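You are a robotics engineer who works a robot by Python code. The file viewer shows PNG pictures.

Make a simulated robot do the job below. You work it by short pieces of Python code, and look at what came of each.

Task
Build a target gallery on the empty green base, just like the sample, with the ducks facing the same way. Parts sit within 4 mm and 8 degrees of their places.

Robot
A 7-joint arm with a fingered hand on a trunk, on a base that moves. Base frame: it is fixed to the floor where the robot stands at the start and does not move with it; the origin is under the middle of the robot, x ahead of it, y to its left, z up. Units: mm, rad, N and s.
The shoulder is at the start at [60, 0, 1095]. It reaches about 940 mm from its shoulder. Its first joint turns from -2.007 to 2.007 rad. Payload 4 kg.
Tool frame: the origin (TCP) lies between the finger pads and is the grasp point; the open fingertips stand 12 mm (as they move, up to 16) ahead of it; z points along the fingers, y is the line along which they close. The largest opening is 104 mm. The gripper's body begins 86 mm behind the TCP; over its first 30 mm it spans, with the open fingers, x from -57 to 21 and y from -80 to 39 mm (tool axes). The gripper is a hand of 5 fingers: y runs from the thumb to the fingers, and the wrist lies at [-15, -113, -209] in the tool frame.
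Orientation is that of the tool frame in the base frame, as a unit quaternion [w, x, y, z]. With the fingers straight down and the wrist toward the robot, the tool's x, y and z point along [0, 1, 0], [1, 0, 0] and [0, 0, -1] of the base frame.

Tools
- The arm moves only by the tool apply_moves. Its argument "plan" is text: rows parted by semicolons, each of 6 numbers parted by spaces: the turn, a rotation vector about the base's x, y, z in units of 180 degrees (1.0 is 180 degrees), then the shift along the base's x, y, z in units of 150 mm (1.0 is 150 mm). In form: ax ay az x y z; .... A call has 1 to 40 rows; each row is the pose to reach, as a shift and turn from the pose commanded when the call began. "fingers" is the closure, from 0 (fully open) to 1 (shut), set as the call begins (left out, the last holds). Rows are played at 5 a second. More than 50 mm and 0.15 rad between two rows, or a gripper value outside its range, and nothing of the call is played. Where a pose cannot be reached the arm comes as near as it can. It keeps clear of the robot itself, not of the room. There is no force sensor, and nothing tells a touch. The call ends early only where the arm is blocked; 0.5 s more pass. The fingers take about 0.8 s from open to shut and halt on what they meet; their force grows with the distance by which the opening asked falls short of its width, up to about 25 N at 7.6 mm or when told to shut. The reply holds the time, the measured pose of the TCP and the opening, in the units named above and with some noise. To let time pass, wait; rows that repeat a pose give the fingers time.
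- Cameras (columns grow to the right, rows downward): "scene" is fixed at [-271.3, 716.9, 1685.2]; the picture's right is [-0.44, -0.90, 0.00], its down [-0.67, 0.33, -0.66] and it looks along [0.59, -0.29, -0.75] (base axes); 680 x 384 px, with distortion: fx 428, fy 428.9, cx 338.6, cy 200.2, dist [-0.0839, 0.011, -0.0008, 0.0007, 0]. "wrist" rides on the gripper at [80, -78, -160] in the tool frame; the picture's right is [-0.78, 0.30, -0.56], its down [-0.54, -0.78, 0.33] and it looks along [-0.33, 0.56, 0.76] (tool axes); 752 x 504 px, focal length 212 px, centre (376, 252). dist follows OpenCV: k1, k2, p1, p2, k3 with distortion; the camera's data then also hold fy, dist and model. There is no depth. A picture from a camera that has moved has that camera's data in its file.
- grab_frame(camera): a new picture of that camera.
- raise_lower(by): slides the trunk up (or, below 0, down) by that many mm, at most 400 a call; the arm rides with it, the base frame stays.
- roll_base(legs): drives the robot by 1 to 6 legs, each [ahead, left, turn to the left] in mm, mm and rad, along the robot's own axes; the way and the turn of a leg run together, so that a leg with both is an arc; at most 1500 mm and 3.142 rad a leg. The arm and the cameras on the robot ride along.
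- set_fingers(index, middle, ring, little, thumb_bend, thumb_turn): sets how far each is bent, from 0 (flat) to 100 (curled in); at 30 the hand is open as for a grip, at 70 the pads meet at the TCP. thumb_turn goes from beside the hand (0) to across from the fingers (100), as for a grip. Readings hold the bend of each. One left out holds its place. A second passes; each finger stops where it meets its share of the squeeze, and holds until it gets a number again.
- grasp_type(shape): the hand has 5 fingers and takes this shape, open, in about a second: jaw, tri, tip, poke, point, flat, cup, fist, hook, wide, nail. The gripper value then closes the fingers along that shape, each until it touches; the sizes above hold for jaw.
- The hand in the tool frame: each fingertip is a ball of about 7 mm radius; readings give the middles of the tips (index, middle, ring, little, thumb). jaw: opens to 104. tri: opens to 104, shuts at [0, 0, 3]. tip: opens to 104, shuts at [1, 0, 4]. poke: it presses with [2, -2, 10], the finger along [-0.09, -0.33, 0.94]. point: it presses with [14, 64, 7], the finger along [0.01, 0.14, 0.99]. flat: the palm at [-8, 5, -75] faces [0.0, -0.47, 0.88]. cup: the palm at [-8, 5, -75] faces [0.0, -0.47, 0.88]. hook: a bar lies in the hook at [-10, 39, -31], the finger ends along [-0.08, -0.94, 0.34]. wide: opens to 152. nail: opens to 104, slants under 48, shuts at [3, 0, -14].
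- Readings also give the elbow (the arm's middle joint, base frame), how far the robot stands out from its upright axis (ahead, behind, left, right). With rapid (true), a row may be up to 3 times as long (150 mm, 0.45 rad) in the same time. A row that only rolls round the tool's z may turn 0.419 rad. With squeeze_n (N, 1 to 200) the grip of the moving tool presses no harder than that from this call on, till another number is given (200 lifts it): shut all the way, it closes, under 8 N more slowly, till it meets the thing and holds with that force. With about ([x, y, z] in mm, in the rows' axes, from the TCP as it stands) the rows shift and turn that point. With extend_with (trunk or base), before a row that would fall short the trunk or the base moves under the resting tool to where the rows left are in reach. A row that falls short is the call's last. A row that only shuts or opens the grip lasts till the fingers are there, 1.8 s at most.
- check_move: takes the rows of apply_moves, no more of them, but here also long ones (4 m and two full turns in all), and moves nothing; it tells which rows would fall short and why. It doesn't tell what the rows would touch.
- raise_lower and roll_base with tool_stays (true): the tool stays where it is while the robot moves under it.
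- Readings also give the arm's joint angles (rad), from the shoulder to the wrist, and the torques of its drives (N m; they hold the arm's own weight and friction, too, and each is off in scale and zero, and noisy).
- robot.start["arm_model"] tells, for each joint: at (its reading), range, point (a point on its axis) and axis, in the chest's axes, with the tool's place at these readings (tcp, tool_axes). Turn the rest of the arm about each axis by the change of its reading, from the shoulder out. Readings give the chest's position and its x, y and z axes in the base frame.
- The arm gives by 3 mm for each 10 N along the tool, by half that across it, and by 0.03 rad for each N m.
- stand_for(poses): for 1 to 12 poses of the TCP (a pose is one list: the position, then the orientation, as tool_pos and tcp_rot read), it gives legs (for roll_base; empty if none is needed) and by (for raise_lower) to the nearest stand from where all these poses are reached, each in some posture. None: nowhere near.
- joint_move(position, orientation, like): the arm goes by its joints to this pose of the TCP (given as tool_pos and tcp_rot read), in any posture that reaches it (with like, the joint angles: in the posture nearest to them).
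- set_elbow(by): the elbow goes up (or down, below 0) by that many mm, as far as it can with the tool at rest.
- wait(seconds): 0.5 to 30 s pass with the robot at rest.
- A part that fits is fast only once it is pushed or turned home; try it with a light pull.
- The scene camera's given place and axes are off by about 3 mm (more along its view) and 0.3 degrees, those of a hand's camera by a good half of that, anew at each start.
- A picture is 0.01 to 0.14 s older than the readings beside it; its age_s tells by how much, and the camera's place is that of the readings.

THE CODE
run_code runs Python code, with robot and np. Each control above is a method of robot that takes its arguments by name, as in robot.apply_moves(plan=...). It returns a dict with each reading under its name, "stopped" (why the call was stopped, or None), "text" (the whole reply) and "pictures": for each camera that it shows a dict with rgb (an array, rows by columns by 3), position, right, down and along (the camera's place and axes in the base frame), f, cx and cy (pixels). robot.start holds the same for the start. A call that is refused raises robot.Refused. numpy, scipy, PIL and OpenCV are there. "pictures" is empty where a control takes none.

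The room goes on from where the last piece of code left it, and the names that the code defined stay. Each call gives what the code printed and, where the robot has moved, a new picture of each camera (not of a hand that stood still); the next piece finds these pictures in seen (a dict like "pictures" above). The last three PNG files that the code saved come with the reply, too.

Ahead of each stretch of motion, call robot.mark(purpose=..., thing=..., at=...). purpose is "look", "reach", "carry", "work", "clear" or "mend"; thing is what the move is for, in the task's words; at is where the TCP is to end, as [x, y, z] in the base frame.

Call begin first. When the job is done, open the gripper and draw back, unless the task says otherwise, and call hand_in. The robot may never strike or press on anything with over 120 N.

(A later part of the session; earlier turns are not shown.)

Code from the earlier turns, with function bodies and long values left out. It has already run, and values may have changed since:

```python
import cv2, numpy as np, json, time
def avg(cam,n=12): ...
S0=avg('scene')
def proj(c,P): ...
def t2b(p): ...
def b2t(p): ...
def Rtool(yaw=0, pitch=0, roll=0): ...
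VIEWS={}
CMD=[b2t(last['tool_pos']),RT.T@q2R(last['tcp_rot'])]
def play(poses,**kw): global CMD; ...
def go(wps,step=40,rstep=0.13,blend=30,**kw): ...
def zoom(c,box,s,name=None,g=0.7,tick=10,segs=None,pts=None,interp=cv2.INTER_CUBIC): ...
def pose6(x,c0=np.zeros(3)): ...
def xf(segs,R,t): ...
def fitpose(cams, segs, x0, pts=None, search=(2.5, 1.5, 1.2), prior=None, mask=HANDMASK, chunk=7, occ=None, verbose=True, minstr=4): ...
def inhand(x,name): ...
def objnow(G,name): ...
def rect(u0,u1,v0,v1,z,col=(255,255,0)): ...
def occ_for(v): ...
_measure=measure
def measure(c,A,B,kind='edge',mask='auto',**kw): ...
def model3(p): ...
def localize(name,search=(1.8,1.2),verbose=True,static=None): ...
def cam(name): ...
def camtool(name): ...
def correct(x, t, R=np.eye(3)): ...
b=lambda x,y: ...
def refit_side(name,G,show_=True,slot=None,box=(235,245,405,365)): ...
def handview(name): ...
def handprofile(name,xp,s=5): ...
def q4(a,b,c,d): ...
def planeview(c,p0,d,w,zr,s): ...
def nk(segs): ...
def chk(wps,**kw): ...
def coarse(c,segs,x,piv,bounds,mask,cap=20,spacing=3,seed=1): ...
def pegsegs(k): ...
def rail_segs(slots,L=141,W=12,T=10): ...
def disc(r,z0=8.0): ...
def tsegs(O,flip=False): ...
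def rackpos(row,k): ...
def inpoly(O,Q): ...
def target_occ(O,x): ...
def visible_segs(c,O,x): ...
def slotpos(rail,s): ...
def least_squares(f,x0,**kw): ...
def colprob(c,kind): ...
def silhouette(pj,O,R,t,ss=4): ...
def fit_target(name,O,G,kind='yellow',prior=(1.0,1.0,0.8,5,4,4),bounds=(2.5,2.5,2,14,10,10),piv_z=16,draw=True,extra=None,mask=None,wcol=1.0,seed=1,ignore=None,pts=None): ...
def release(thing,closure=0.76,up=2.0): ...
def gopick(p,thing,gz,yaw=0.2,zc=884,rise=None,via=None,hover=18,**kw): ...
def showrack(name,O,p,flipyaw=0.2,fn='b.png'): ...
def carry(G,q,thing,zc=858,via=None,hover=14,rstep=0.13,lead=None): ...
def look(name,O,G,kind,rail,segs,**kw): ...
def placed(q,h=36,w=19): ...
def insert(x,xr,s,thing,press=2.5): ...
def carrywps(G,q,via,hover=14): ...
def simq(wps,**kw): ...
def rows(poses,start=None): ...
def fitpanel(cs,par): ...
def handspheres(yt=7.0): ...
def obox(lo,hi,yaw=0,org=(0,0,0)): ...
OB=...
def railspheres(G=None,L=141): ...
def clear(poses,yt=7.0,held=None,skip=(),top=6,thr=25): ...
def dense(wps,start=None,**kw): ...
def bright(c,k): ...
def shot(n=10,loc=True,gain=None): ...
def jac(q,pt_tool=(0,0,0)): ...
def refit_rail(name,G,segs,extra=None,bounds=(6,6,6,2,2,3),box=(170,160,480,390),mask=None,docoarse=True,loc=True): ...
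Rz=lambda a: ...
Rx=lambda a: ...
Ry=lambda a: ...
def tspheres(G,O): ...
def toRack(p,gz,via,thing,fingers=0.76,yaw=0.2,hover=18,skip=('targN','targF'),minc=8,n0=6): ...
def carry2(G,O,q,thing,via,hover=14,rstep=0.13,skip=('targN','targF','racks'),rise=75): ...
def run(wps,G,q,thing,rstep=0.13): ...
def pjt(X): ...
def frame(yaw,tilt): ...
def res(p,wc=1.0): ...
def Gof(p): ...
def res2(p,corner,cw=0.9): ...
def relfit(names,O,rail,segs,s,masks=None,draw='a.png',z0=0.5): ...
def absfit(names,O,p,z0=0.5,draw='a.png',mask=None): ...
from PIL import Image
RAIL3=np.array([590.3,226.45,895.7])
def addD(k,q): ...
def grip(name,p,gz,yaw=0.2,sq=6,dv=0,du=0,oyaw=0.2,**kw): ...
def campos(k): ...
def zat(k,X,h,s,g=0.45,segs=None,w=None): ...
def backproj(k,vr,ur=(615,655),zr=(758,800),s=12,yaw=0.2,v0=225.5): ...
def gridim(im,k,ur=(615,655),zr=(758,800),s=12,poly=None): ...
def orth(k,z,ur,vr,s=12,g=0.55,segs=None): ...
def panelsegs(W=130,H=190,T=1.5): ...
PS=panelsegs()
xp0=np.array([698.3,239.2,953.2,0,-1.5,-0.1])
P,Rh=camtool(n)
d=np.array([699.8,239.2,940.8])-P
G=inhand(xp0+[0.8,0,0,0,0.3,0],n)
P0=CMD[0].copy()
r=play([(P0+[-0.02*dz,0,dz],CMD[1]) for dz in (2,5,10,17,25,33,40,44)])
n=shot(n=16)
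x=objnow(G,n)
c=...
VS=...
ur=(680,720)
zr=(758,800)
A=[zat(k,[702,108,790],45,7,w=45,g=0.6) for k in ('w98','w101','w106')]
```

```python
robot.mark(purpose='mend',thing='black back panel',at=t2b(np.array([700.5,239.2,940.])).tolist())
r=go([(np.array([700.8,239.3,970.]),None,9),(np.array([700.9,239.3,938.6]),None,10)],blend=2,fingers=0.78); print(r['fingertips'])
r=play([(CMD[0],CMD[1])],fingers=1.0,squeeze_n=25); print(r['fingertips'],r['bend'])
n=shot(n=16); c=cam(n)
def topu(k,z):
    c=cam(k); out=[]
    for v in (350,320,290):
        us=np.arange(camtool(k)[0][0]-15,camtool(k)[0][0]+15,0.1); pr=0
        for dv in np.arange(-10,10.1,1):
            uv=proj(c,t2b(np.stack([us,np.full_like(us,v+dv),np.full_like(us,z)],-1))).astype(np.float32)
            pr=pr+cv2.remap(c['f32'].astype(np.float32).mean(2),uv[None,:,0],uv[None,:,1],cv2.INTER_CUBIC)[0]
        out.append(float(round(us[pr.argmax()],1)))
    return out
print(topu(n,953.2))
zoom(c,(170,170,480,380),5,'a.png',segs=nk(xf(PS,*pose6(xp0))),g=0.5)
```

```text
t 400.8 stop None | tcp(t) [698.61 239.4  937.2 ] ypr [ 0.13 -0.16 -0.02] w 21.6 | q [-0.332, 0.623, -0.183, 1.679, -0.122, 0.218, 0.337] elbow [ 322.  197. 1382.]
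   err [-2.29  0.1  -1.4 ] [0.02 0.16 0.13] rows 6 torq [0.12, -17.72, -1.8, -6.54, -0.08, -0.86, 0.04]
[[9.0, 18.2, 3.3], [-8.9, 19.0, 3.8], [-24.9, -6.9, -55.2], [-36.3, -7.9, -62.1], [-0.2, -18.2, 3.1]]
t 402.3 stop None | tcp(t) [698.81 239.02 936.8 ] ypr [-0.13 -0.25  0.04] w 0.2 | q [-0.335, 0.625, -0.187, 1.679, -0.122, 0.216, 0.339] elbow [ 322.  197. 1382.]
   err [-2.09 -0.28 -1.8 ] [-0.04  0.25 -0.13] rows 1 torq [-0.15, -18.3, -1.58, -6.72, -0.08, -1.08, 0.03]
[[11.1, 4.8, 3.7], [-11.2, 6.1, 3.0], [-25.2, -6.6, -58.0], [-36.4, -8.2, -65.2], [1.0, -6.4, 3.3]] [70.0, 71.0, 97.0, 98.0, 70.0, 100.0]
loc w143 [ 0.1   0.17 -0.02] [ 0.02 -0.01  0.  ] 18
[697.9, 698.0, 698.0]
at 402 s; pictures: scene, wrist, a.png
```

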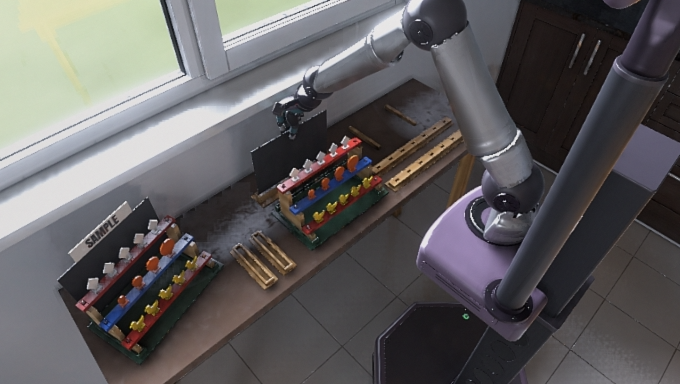

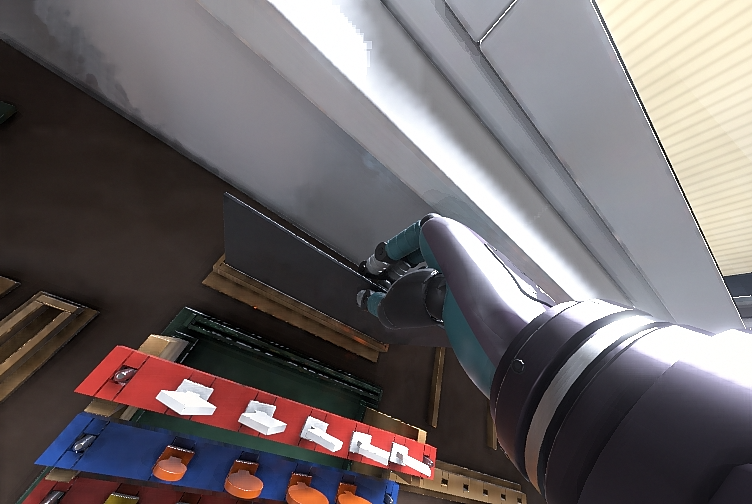

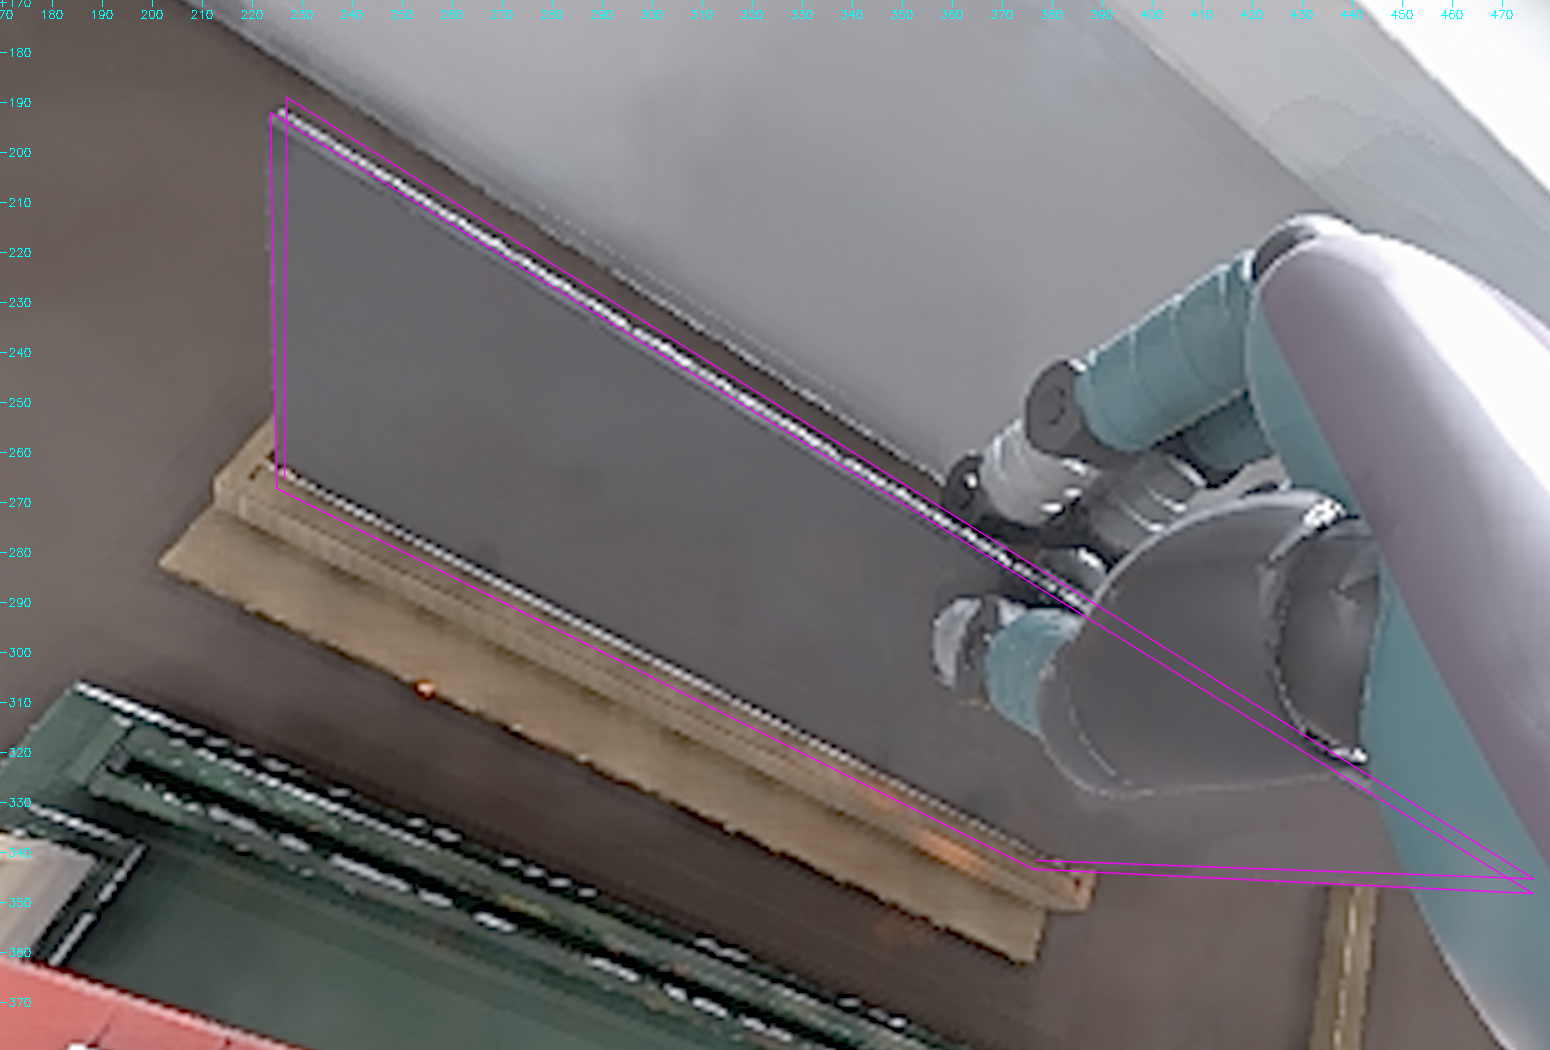

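```python
robot.mark(purpose='carry',thing='black back panel',at=t2b(np.array([632.5,226,937.])).tolist())
P0=CMD[0].copy(); n0=n
r=play([(P0+np.array(d_),CMD[1]) for d_ in ([2.5,0,0],[5,0,0.3],[5.6,0,2],[5.6,0,5],[5.6,0,8])]); print(r['fingertips'],r['bend'])
n=shot(n=16); c=cam(n)
dz=camtool(n)[0][2]-camtool(n0)[0][2]; print(dz,topu(n,953.2+dz), camtool(n)[0])
A=[zoom(cam(k),(200,180,300,290),8,None,g=0.5) for k in (n0,n)]; Image.fromarray(np.hstack(A)).save('a.png')
```

```text
t 403.9 stop None | tcp(t) [703.7  239.64 941.5 ] ypr [ 0.13 -0.09  0.07] w 0.2 | q [-0.321, 0.627, -0.175, 1.656, -0.12, 0.236, 0.328] elbow [ 324.  197. 1377.]
   err [-2.8   0.34 -5.1 ] [-0.07  0.09  0.13] rows 5 torq [0.49, -25.75, -2.04, -11.09, -0.08, -2.06, 0.07]
[[9.1, 6.6, 4.2], [-11.9, 5.3, 2.9], [-24.8, -5.0, -64.9], [-36.9, -6.3, -69.8], [-0.3, -6.5, 3.5]] [70.0, 70.0, 100.0, 100.0, 70.0, 100.0]
loc w144 [-0.01  0.2   0.  ] [ 0.02  0.   -0.02] 16
4.837901472852536 [703.9, 703.9, 703.9] [703.96 239.92 941.57]
at 404 s; pictures: scene, wrist, a.png
```

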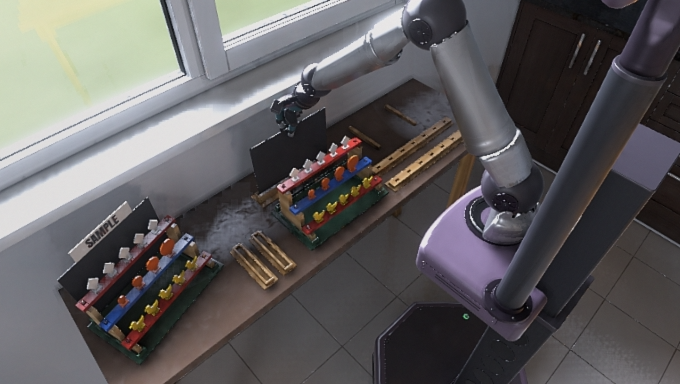

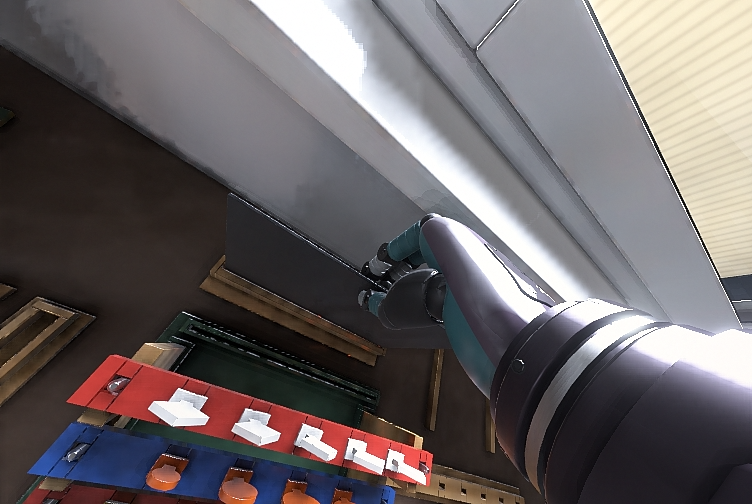

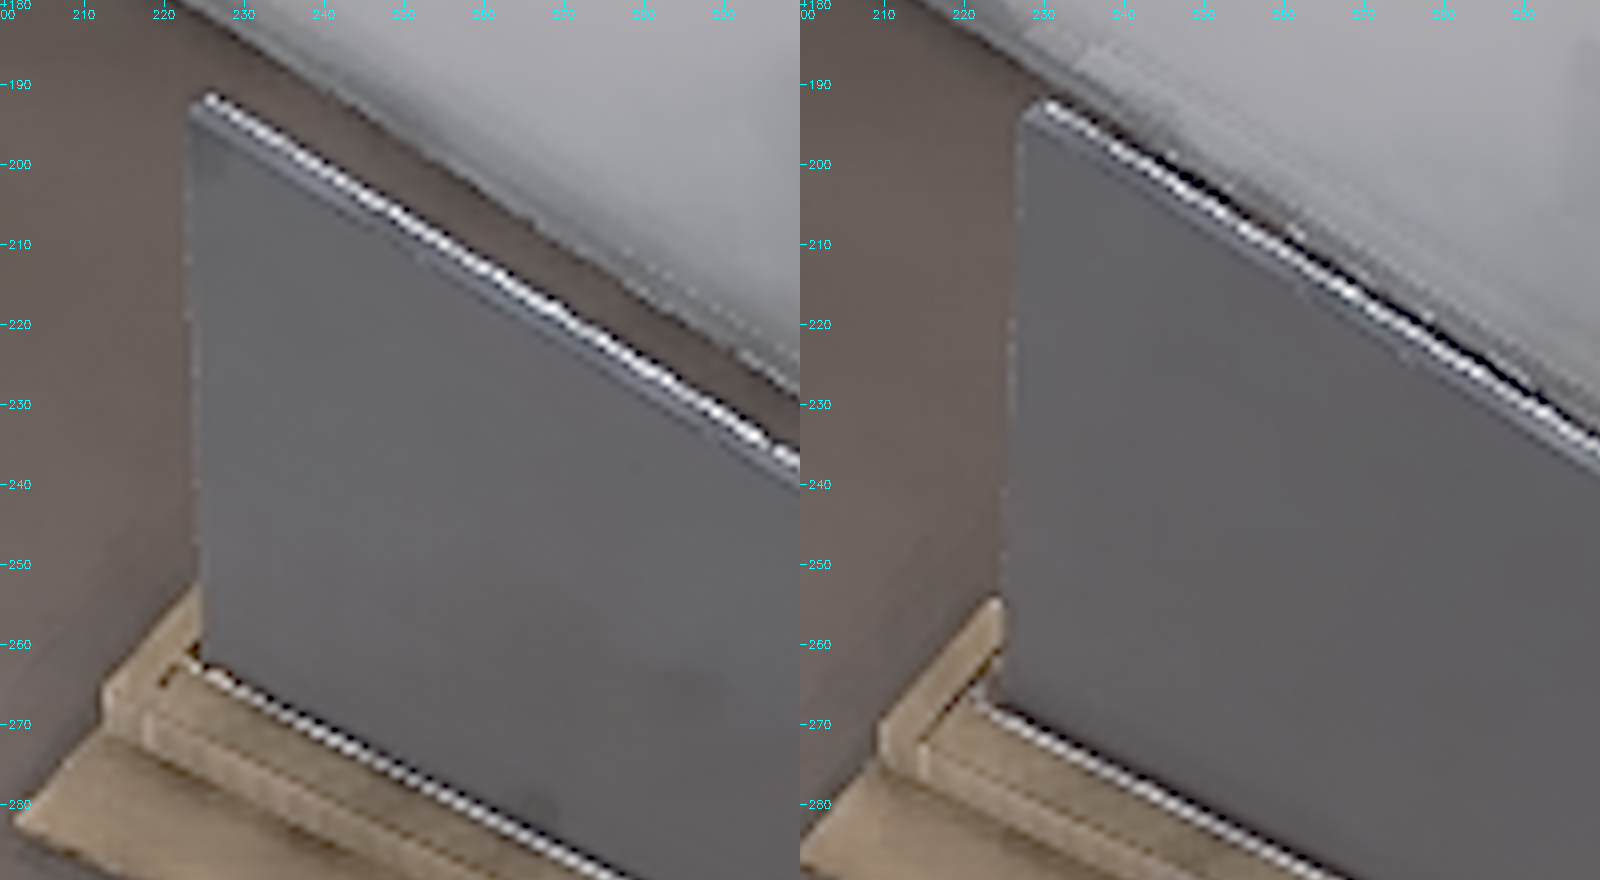

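```python
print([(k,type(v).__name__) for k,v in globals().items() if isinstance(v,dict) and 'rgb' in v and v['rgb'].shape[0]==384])
sN=avg('scene',24)
ref=robot.start['pictures']['scene']
A=[zoom(c_,(240,95,345,215),8,None,g=0.7) for c_ in (ref,sN)]
Image.fromarray(np.hstack(A)).save('a.png')
```

```text
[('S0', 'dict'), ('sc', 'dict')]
at 404 s; pictures: a.png
```

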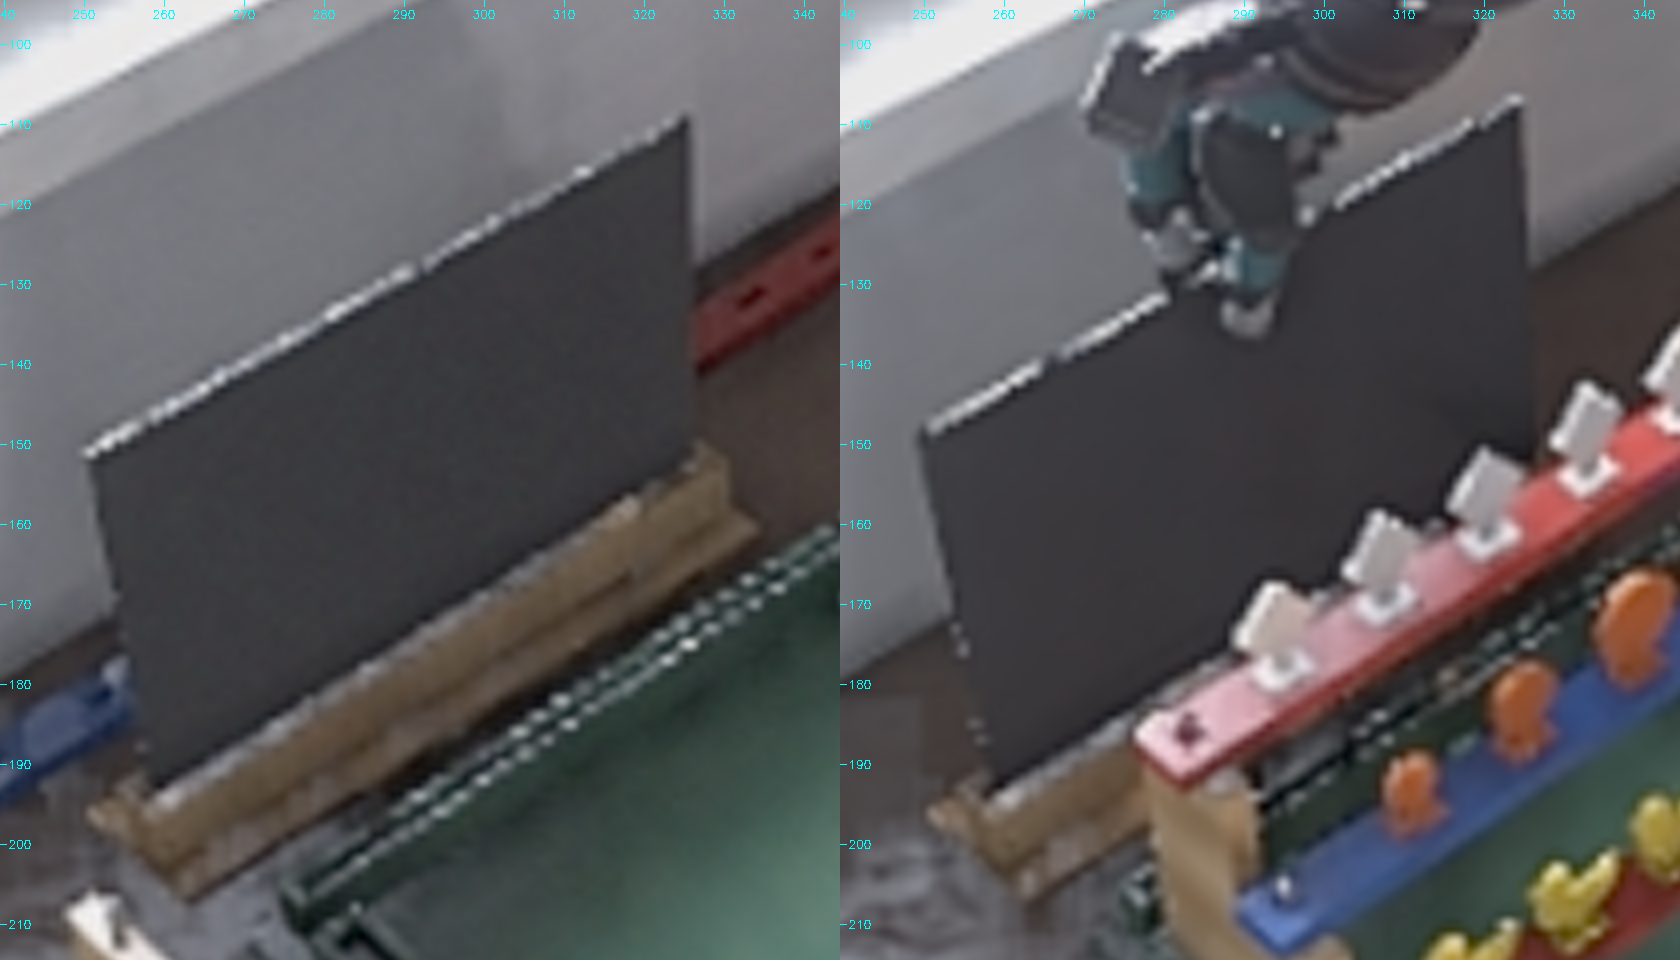

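```python
def ridgepix(k,cols=(240,270,300,330)):
    im=VIEWS[k]['f32'].astype(np.float32).mean(2); out=[]
    for cx in cols:
        rs=np.arange(-14,14,0.05); pr=0
        for dx in np.arange(-8,8.1,1):
            xx=np.full_like(rs,cx+dx); yy=192+(cx+dx-226)*0.612+rs
            pr=pr+cv2.remap(im,xx[None].astype(np.float32),yy[None].astype(np.float32),cv2.INTER_CUBIC)[0]
        d2=pr[20:-20]*2-pr[:-40]-pr[40:]; out.append(round(float(rs[20:-20][d2.argmax()]),2))
    return out
for k in ('w141','w143','w144'): print(k,ridgepix(k))
P0=CMD[0].copy(); n1=n; s1=sN
r=play([(P0+np.array(d_),CMD[1]) for d_ in ([0,0,2],[0,0,5],[0,0,8],[0,0,10])],squeeze_n=200); print(r['fingertips'],r['bend'])
n=shot(n=16); c=cam(n); sN=avg('scene',24)
print(ridgepix(n),camtool(n)[0])
A=[zoom(cam(k),(200,180,300,290),8,None,g=0.5) for k in (n1,n)]; Image.fromarray(np.hstack(A)).save('a.png')
A=[zoom(c_,(240,95,345,215),8,None,g=0.7) for c_ in (s1,sN)]
Image.fromarray(np.hstack(A)).save('b.png')
```

```text
w141 [-0.05, 0.1, 0.45, 0.65]
w143 [0.2, 0.2, 0.45, 0.55]
w144 [-2.05, -1.8, -1.35, -0.85]
t 405.2 stop None | tcp(t) [706.08 240.27 955.5 ] ypr [ 0.13 -0.09  0.07] w 0.2 | q [-0.318, 0.6, -0.169, 1.646, -0.12, 0.271, 0.321] elbow [ 320.  191. 1382.]
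   err [-0.42  0.97 -1.1 ] [-0.07  0.09  0.13] rows 4 torq [0.12, -25.4, -2.23, -10.71, -0.16, -2.24, 0.14]
[[9.1, 6.6, 4.2], [-11.9, 5.3, 2.9], [-24.8, -5.0, -64.9], [-36.9, -6.3, -69.8], [-0.3, -6.5, 3.5]] [70.0, 70.0, 100.0, 100.0, 70.0, 100.0]
loc w145 [-0.3   0.28  0.07] [ 0.03  0.04 -0.06] 18
[-1.5, -1.25, -1.0, -0.65] [705.69 240.59 955.65]
at 405 s; pictures: scene, wrist, a.png, b.png
```

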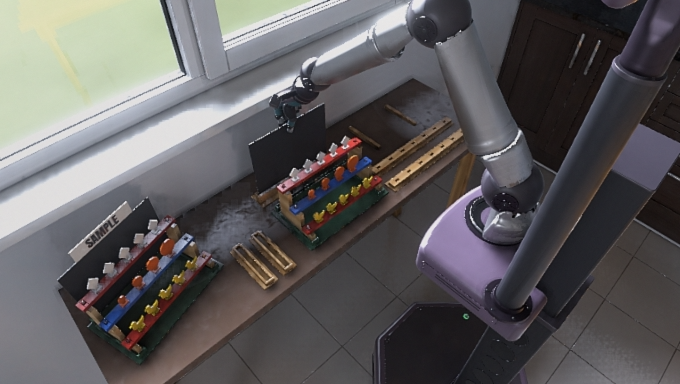

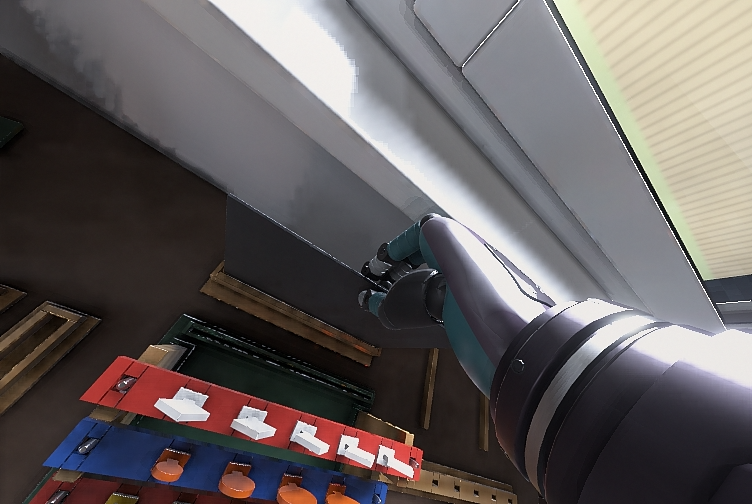

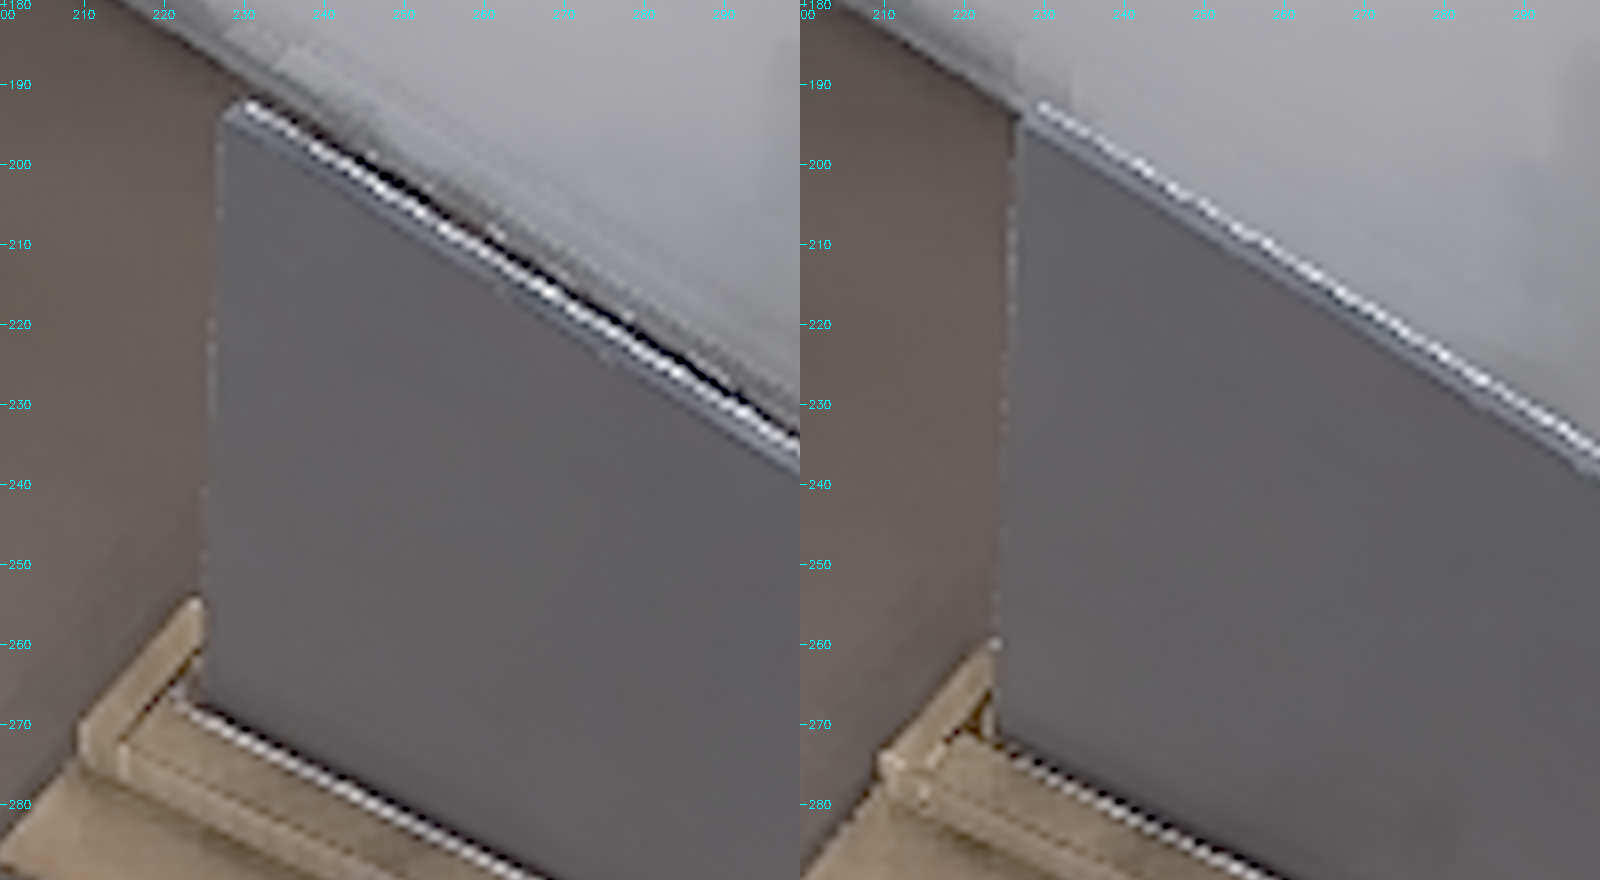

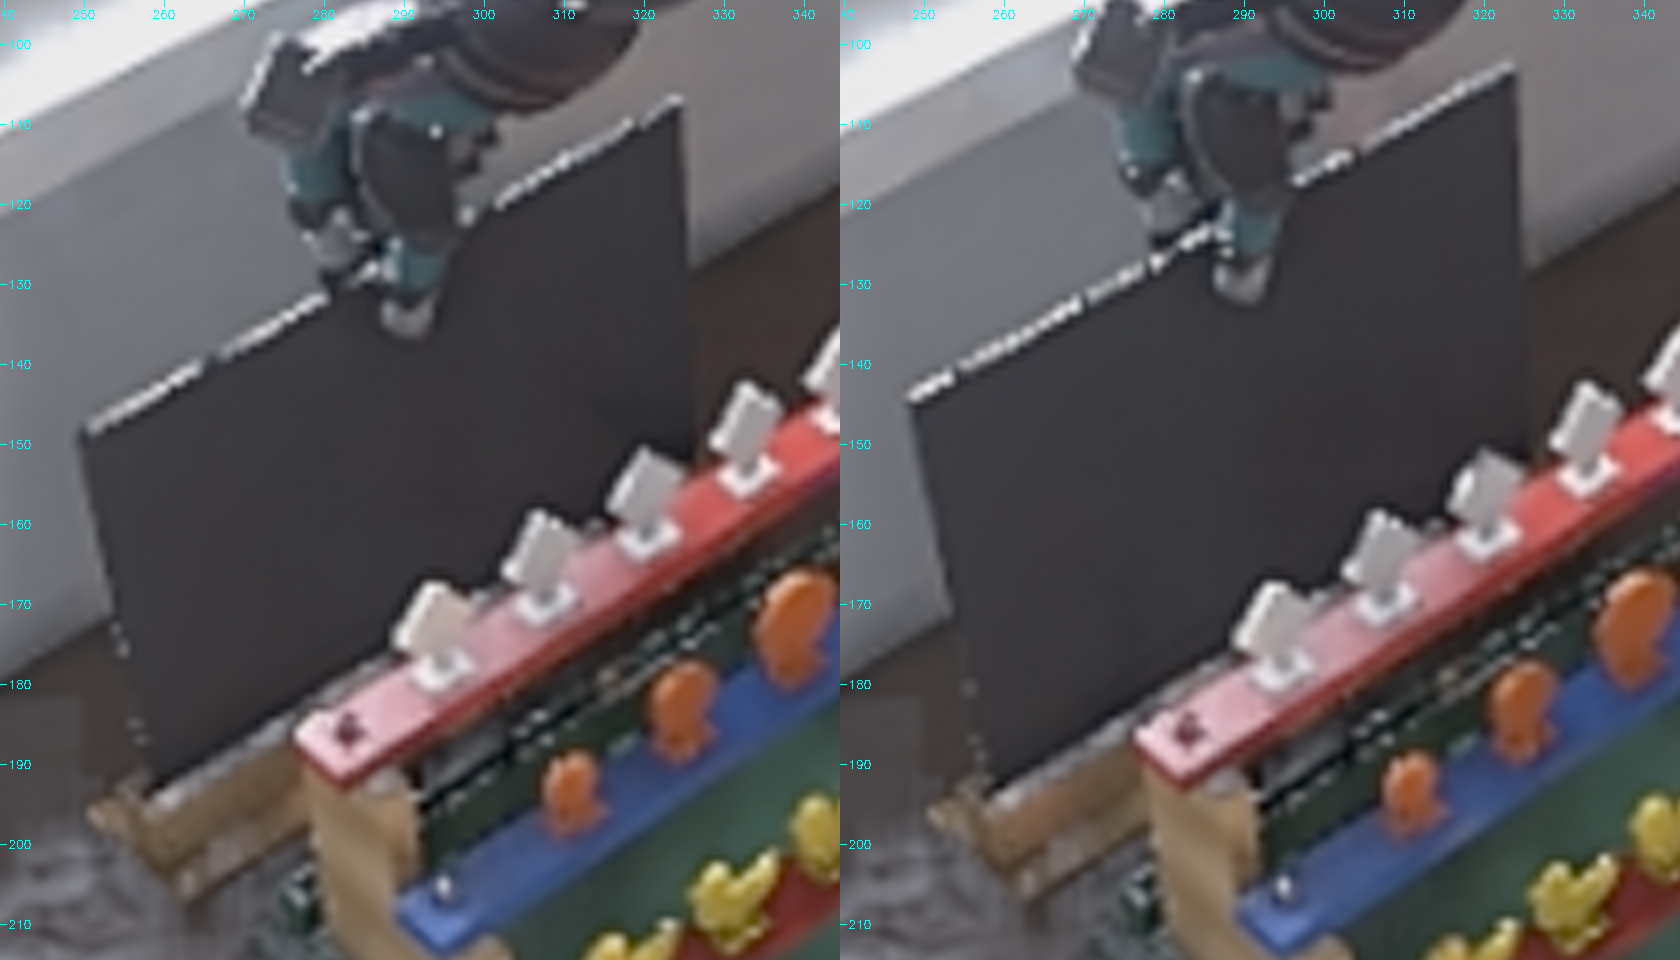

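```python
OB.pop('panel',None)
P0=CMD[0].copy(); n1=n
def mj(t): t=np.clip(t,0,1); return t*t*t*(10-15*t+6*t*t)
def cs(t): t=np.clip(t,0,1); return 0.5-0.5*np.cos(np.pi*t)
Pt=np.array([634.0,227.3,0]); poses=[]
for k in range(1,15):
    z=P0[2]+21*cs(k/5.0)-5*cs((k-9)/5.0)
    a=0.5*(mj((k-3.6)/10.4)+cs((k-3.6)/10.4))
    poses.append((np.r_[P0[:2]+(Pt[:2]-P0[:2])*a,z],Rtool(0.2*a)))
print(np.array([p_[0] for p_ in poses]).round(1))
clear(poses,7,None,thr=30)
t_=robot.check_move(plan=rows(poses))['text']; print(t_)
if t_.startswith('every row'):
    r=play(poses); print(r['fingertips'],r['bend'])
    n=shot(n=20); c=cam(n); sN=avg('scene',24)
    print(ridgepix(n),camtool(n)[0])
    zoom(c,(170,170,480,380),5,'a.png',g=0.5)
```

```text
[[706.5 239.3 958.6]
 [706.5 239.3 963.9]
 [706.5 239.3 970.3]
 [706.3 239.3 975.6]
 [704.2 238.9 977.6]
 [698.9 238.  977.6]
 [690.5 236.6 977.6]
 [679.7 234.9 977.6]
 [667.8 232.9 977.6]
 [656.3 231.  977.1]
 [646.3 229.3 975.9]
 [639.1 228.1 974.3]
 [635.1 227.5 973.1]
 [634.  227.3 972.6]]
    sill (19.0, 'finger', [706, 239, 959])
every row is in reach
fingertips at the last pose, as now bent (base frame): [[543.0, 410.0, 969.0], [549.0, 390.0, 970.0], [543.0, 375.0, 1038.0], [545.0, 363.0, 1043.0], [534.0, 397.0, 970.0]]
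t 408.7 stop None | tcp(t) [632.02 228.16 972.7 ] ypr [ 0.35  0.   -0.  ] w 0.2 | q [-0.391, 0.41, -0.234, 1.904, -0.159, 0.206, 0.356] elbow [ 257.  184. 1418.]
   err [-1.98  0.86  0.1 ] [0.   0.   0.15] rows 14 torq [0.69, -20.65, -1.64, -9.91, -0.03, -2.04, 0.02]
[[8.2, 2.5, 3.7], [-8.4, 6.0, 3.9], [-24.8, -5.0, -64.9], [-36.9, -6.3, -69.8], [-3.3, -6.9, 2.7]] [71.0, 70.0, 100.0, 100.0, 70.0, 100.0]
loc w146 [ 0.25 -0.16 -0.36] [-0.   -0.01 -0.04] 73
[-2.6, 11.1, 10.9, 12.25] [632.17 228.03 972.16]
at 409 s; pictures: scene, wrist, a.png
```

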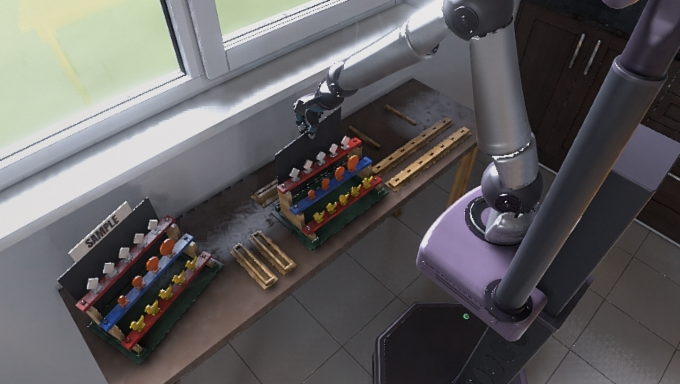

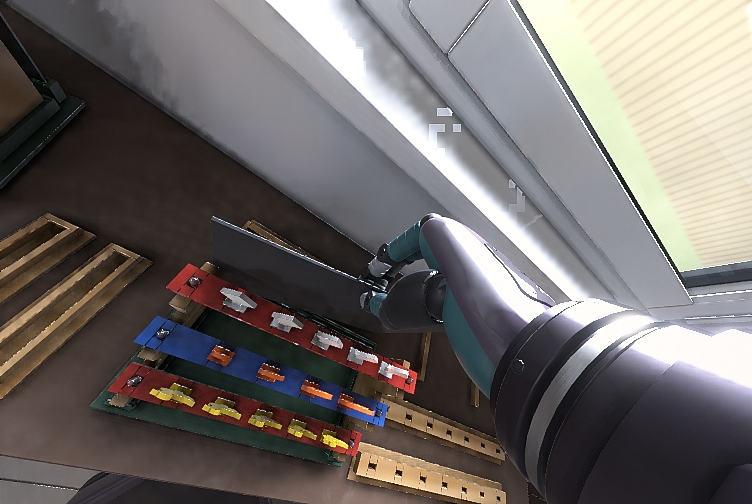

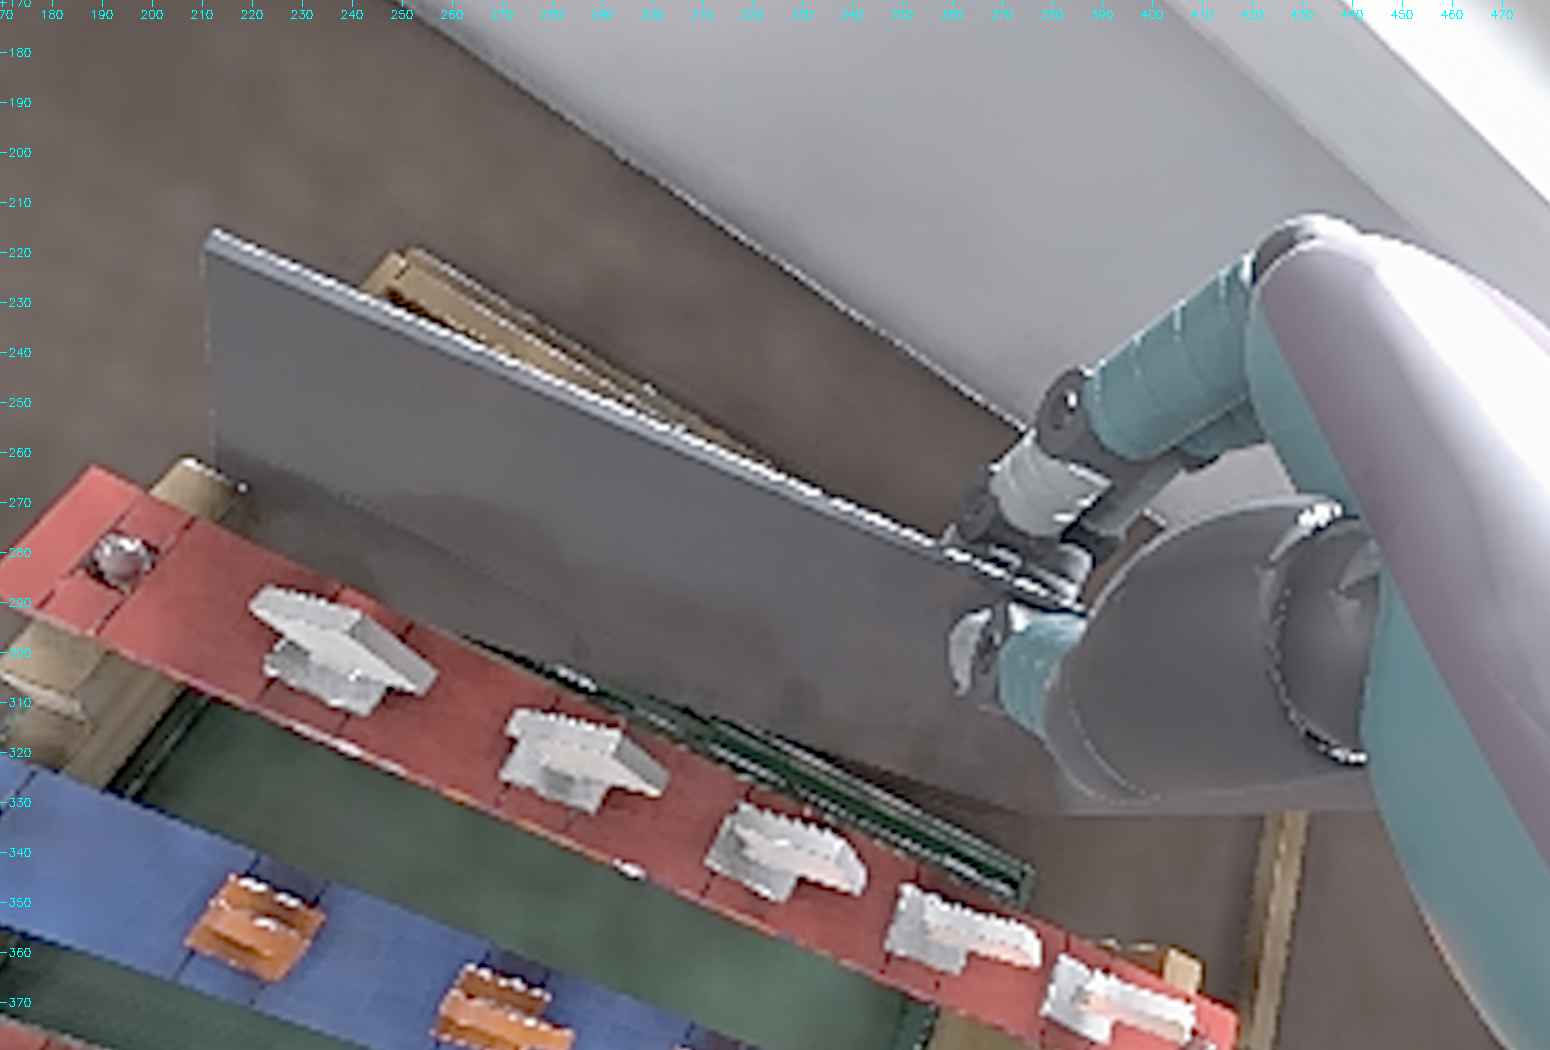

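```python
PF=[([-1.5,129.8,-2],[-1.5,129.8,-188]),([1.2,127,0],[1.2,-127,0],'bright'),([-1.5,-129.8,-2],[-1.5,-129.8,-188]),([-1.5,127,-190],[-1.5,-127,-190])]
c=cam(n)
pts=[(0,(1.5,130,0),(212.5,215.6)),(0,(-1.5,130,0),(210.3,219.3)),(0,(-1.5,-130,-190),(373,332.3))]
x0=np.array([631,225,988,0,0,8.])
x=fitpose([c],[PF[0],PF[2],PF[3]],x0,pts=pts+[(0,(1.5,0,0),(372.5,285))][:0],search=(),prior=[3,3,2,3,3,10])
R,t=pose6(x)
for p_ in ((0,130,0),(0,-130,0),(0,130,-190),(0,-130,-190)): print(R@np.array(p_)+t)
zoom(c,(170,170,480,380),5,'a.png',segs=nk(xf(PS,R,t)),g=0.5)
zoom(sN,(255,85,365,215),8,'b.png',segs=nk(xf(PS,R,t)),g=0.6)
```

```text
fit [631.86 222.47 987.23   3.25   0.08  10.51] sd [2.5  0.81 1.91 0.47 1.55 1.26] n [0] rms 0.49
[608.16 350.08 994.58]
[655.55  94.86 979.88]
[606.93 360.78 804.89]
[654.31 105.56 790.18]
at 409 s; pictures: a.png, b.png
```

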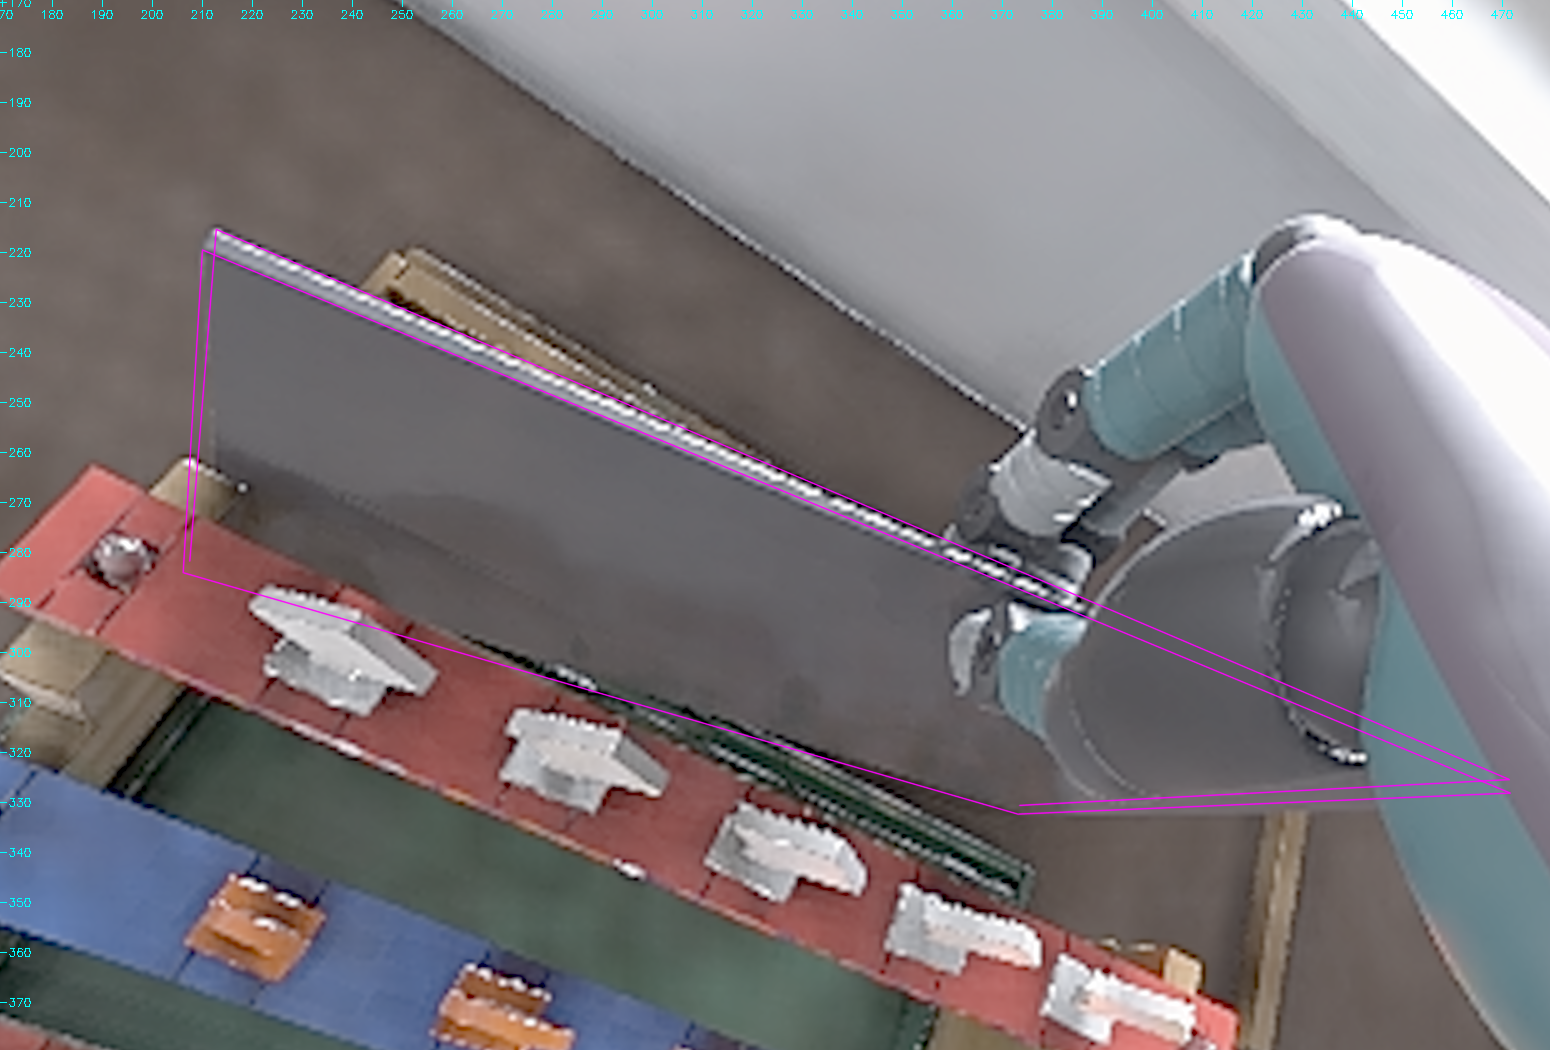

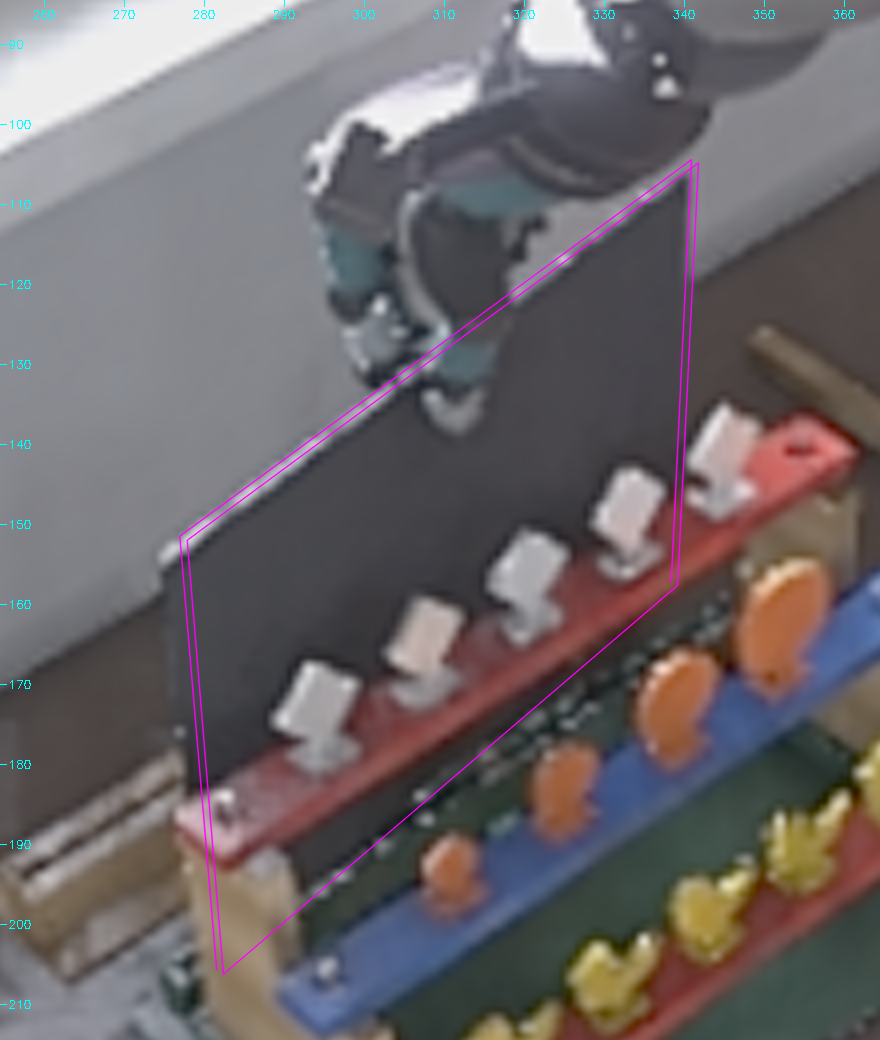

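```python
PW,PH=129.8,190.0
EDG={'top':([1.2,PW-3,-0.2],[1.2,-PW+3,-0.2]),'left':([-1.3,PW,-3],[-1.3,PW,-PH+2]),'right':([-1.3,-PW,-3],[-1.3,-PW,-PH+2]),'bot':([-1.3,PW-3,-PH],[-1.3,-PW+3,-PH])}
def occ_gal(c,X):
    # hidden by the gallery?
    o=b2t(c['position']); d=X-o
    for lo,hi in GALBOX:
        t0=(lo-o)/d; t1=(hi-o)/d; a=np.minimum(t0,t1).max(); b=np.maximum(t0,t1).min()
        if a<b and a<0.995 and b>0: return True
    return False
GALBOX=[(np.array([576,83,884.]),np.array([604,370,897.])),(np.array([566,345,760.]),np.array([614.5,361,886.])),(np.array([566,90,760.]),np.array([614.5,105,886.])),(np.array([623,90,760.]),np.array([629,362,787.5]))]+[(np.array([586,RAIL3[1]+s_-17,895.]),np.array([594,RAIL3[1]+s_+17,937.])) for s_ in (-90,-45,0,45,90)]
def pmeas(c,x,sr,mask,keys=('top','left','right','bot'),minstr=1.2):
    R,t=pose6(x); M=[]
    cn=dict(c); cn['f32']=-c['f32']
    for k in keys:
        a,b=[np.array(p_,float) for p_ in EDG[k]]
        L=_measure(cn if k=='top' else c,R@a+t,R@b+t,'ridge' if k=='top' else 'edge',search=sr,chunk=9,mask=mask,minstr=minstr,occ=occ_gal)
        M+=[(k,a+l[0]*(b-a),l[1],l[2]) for l in L]
    return M
def linefit(c,x0,lines,pts=(),prior=(5,5,4,4,4,15)):
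    def f(x):
        R,t=pose6(x); out=[]
        for k,qs in lines.items():
            a,b=[proj(c,t2b(R@np.array(p_,float)+t)) for p_ in EDG[k]]; e=(b-a)/np.linalg.norm(b-a); nn=np.array([-e[1],e[0]])
            out+=[((np.array(q_)-a)@nn)/0.6 for q_ in qs]
        return np.r_[out,(x-x0)/prior]
    return least_squares(f,x0).x
def pfit(name,x,search=(2,1.2,1.0),prior=(5,5,4,4,4,15),draw='a.png',keys=('top','left','right','bot')):
    c=cam(name); x0=x.copy()
    for sr in search:
        M=pmeas(c,x,sr,PMASK,keys)
        def f(x):
            R,t=pose6(x); e=np.array([((proj(c,t2b(R@p_+t))-q_)@nn)/0.35 for k,p_,q_,nn in M]); return np.r_[np.sign(e)*np.sqrt(2*np.log1p(e*e/2)),(x-x0)/np.array(prior)]
        so=least_squares(f,x); x=so.x
    R,t=pose6(x); C=np.linalg.inv(so.jac.T@so.jac)
    print('panel',x,'sd',np.sqrt(np.diag(C)).round(2),{k:sum(m[0]==k for m in M) for k in EDG},'rms',np.sqrt(np.mean(so.fun**2)).round(2))
    for nm,p_ in (('TL',(0,PW,0)),('TR',(0,-PW,0)),('BL',(0,PW,-PH)),('BR',(0,-PW,-PH))):
        g=lambda x:(pose6(x)[0]@np.array(p_)+x[:3]); J=np.stack([(g(x+1e-3*e)-g(x))/1e-3 for e in np.eye(6)],1); print('  ',nm,g(x).round(1),'sd',np.sqrt(np.diag(J@C@J.T)).round(1))
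    if draw: zoom(c,(180,170,480,380),5,draw,segs=nk(xf(list(EDG.values()),R,t))+rect(629.6,633.6,95.6,356.4,786.7,(0,255,0)),g=0.5)
    return x
PMASK=np.zeros((504,752),np.uint8)
cv2.fillPoly(PMASK,[np.array([(355,275),(380,235),(430,205),(752,205),(752,504),(480,504),(443,345),(441,328),(400,331),(385,329),(355,312)],np.int32)],1)
c=cam(n)
x=linefit(c,np.array([631,226,988,0,0,8.]),{'left':[(210.4,222),(211.2,240),(212.2,258)],'bot':[(300,309),(340,321.5),(370,331.3)],'right':[(385,332.3),(440,331.3)],'top':[(214,216.3),(260,235.7),(310,257.5),(360,279.7)]})
print(x); x=pfit(n,x,search=(1.5,1.2,1.0))
R,t=pose6(x)
zoom(sN,(255,85,365,215),8,'b.png',segs=nk(xf(list(EDG.values()),R,t)),g=0.6)
zoom(S0,(235,85,345,215),8,'c.png',segs=nk(xf(list(EDG.values()),*pose6(xp0))),g=0.6)
```

```text
[631.37 223.96 985.58   1.52  -1.02   9.12]
panel [630.77 223.51 985.96   1.55  -1.24   9.12] sd [0.49 0.73 1.41 0.34 0.11 0.16] {'top': 16, 'left': 4, 'right': 6, 'bot': 11} rms 0.54
   TL [610.2 351.6 989.2] sd [0.8 0.8 2. ]
   TR [651.4  95.4 982.7] sd [0.4 0.7 1.1]
   BL [613.9 357.1 799.4] sd [0.7 0.6 2. ]
   BR [655.1 100.8 792.8] sd [0.2 0.7 1.1]
at 409 s; pictures: a.png, b.png, c.png
```

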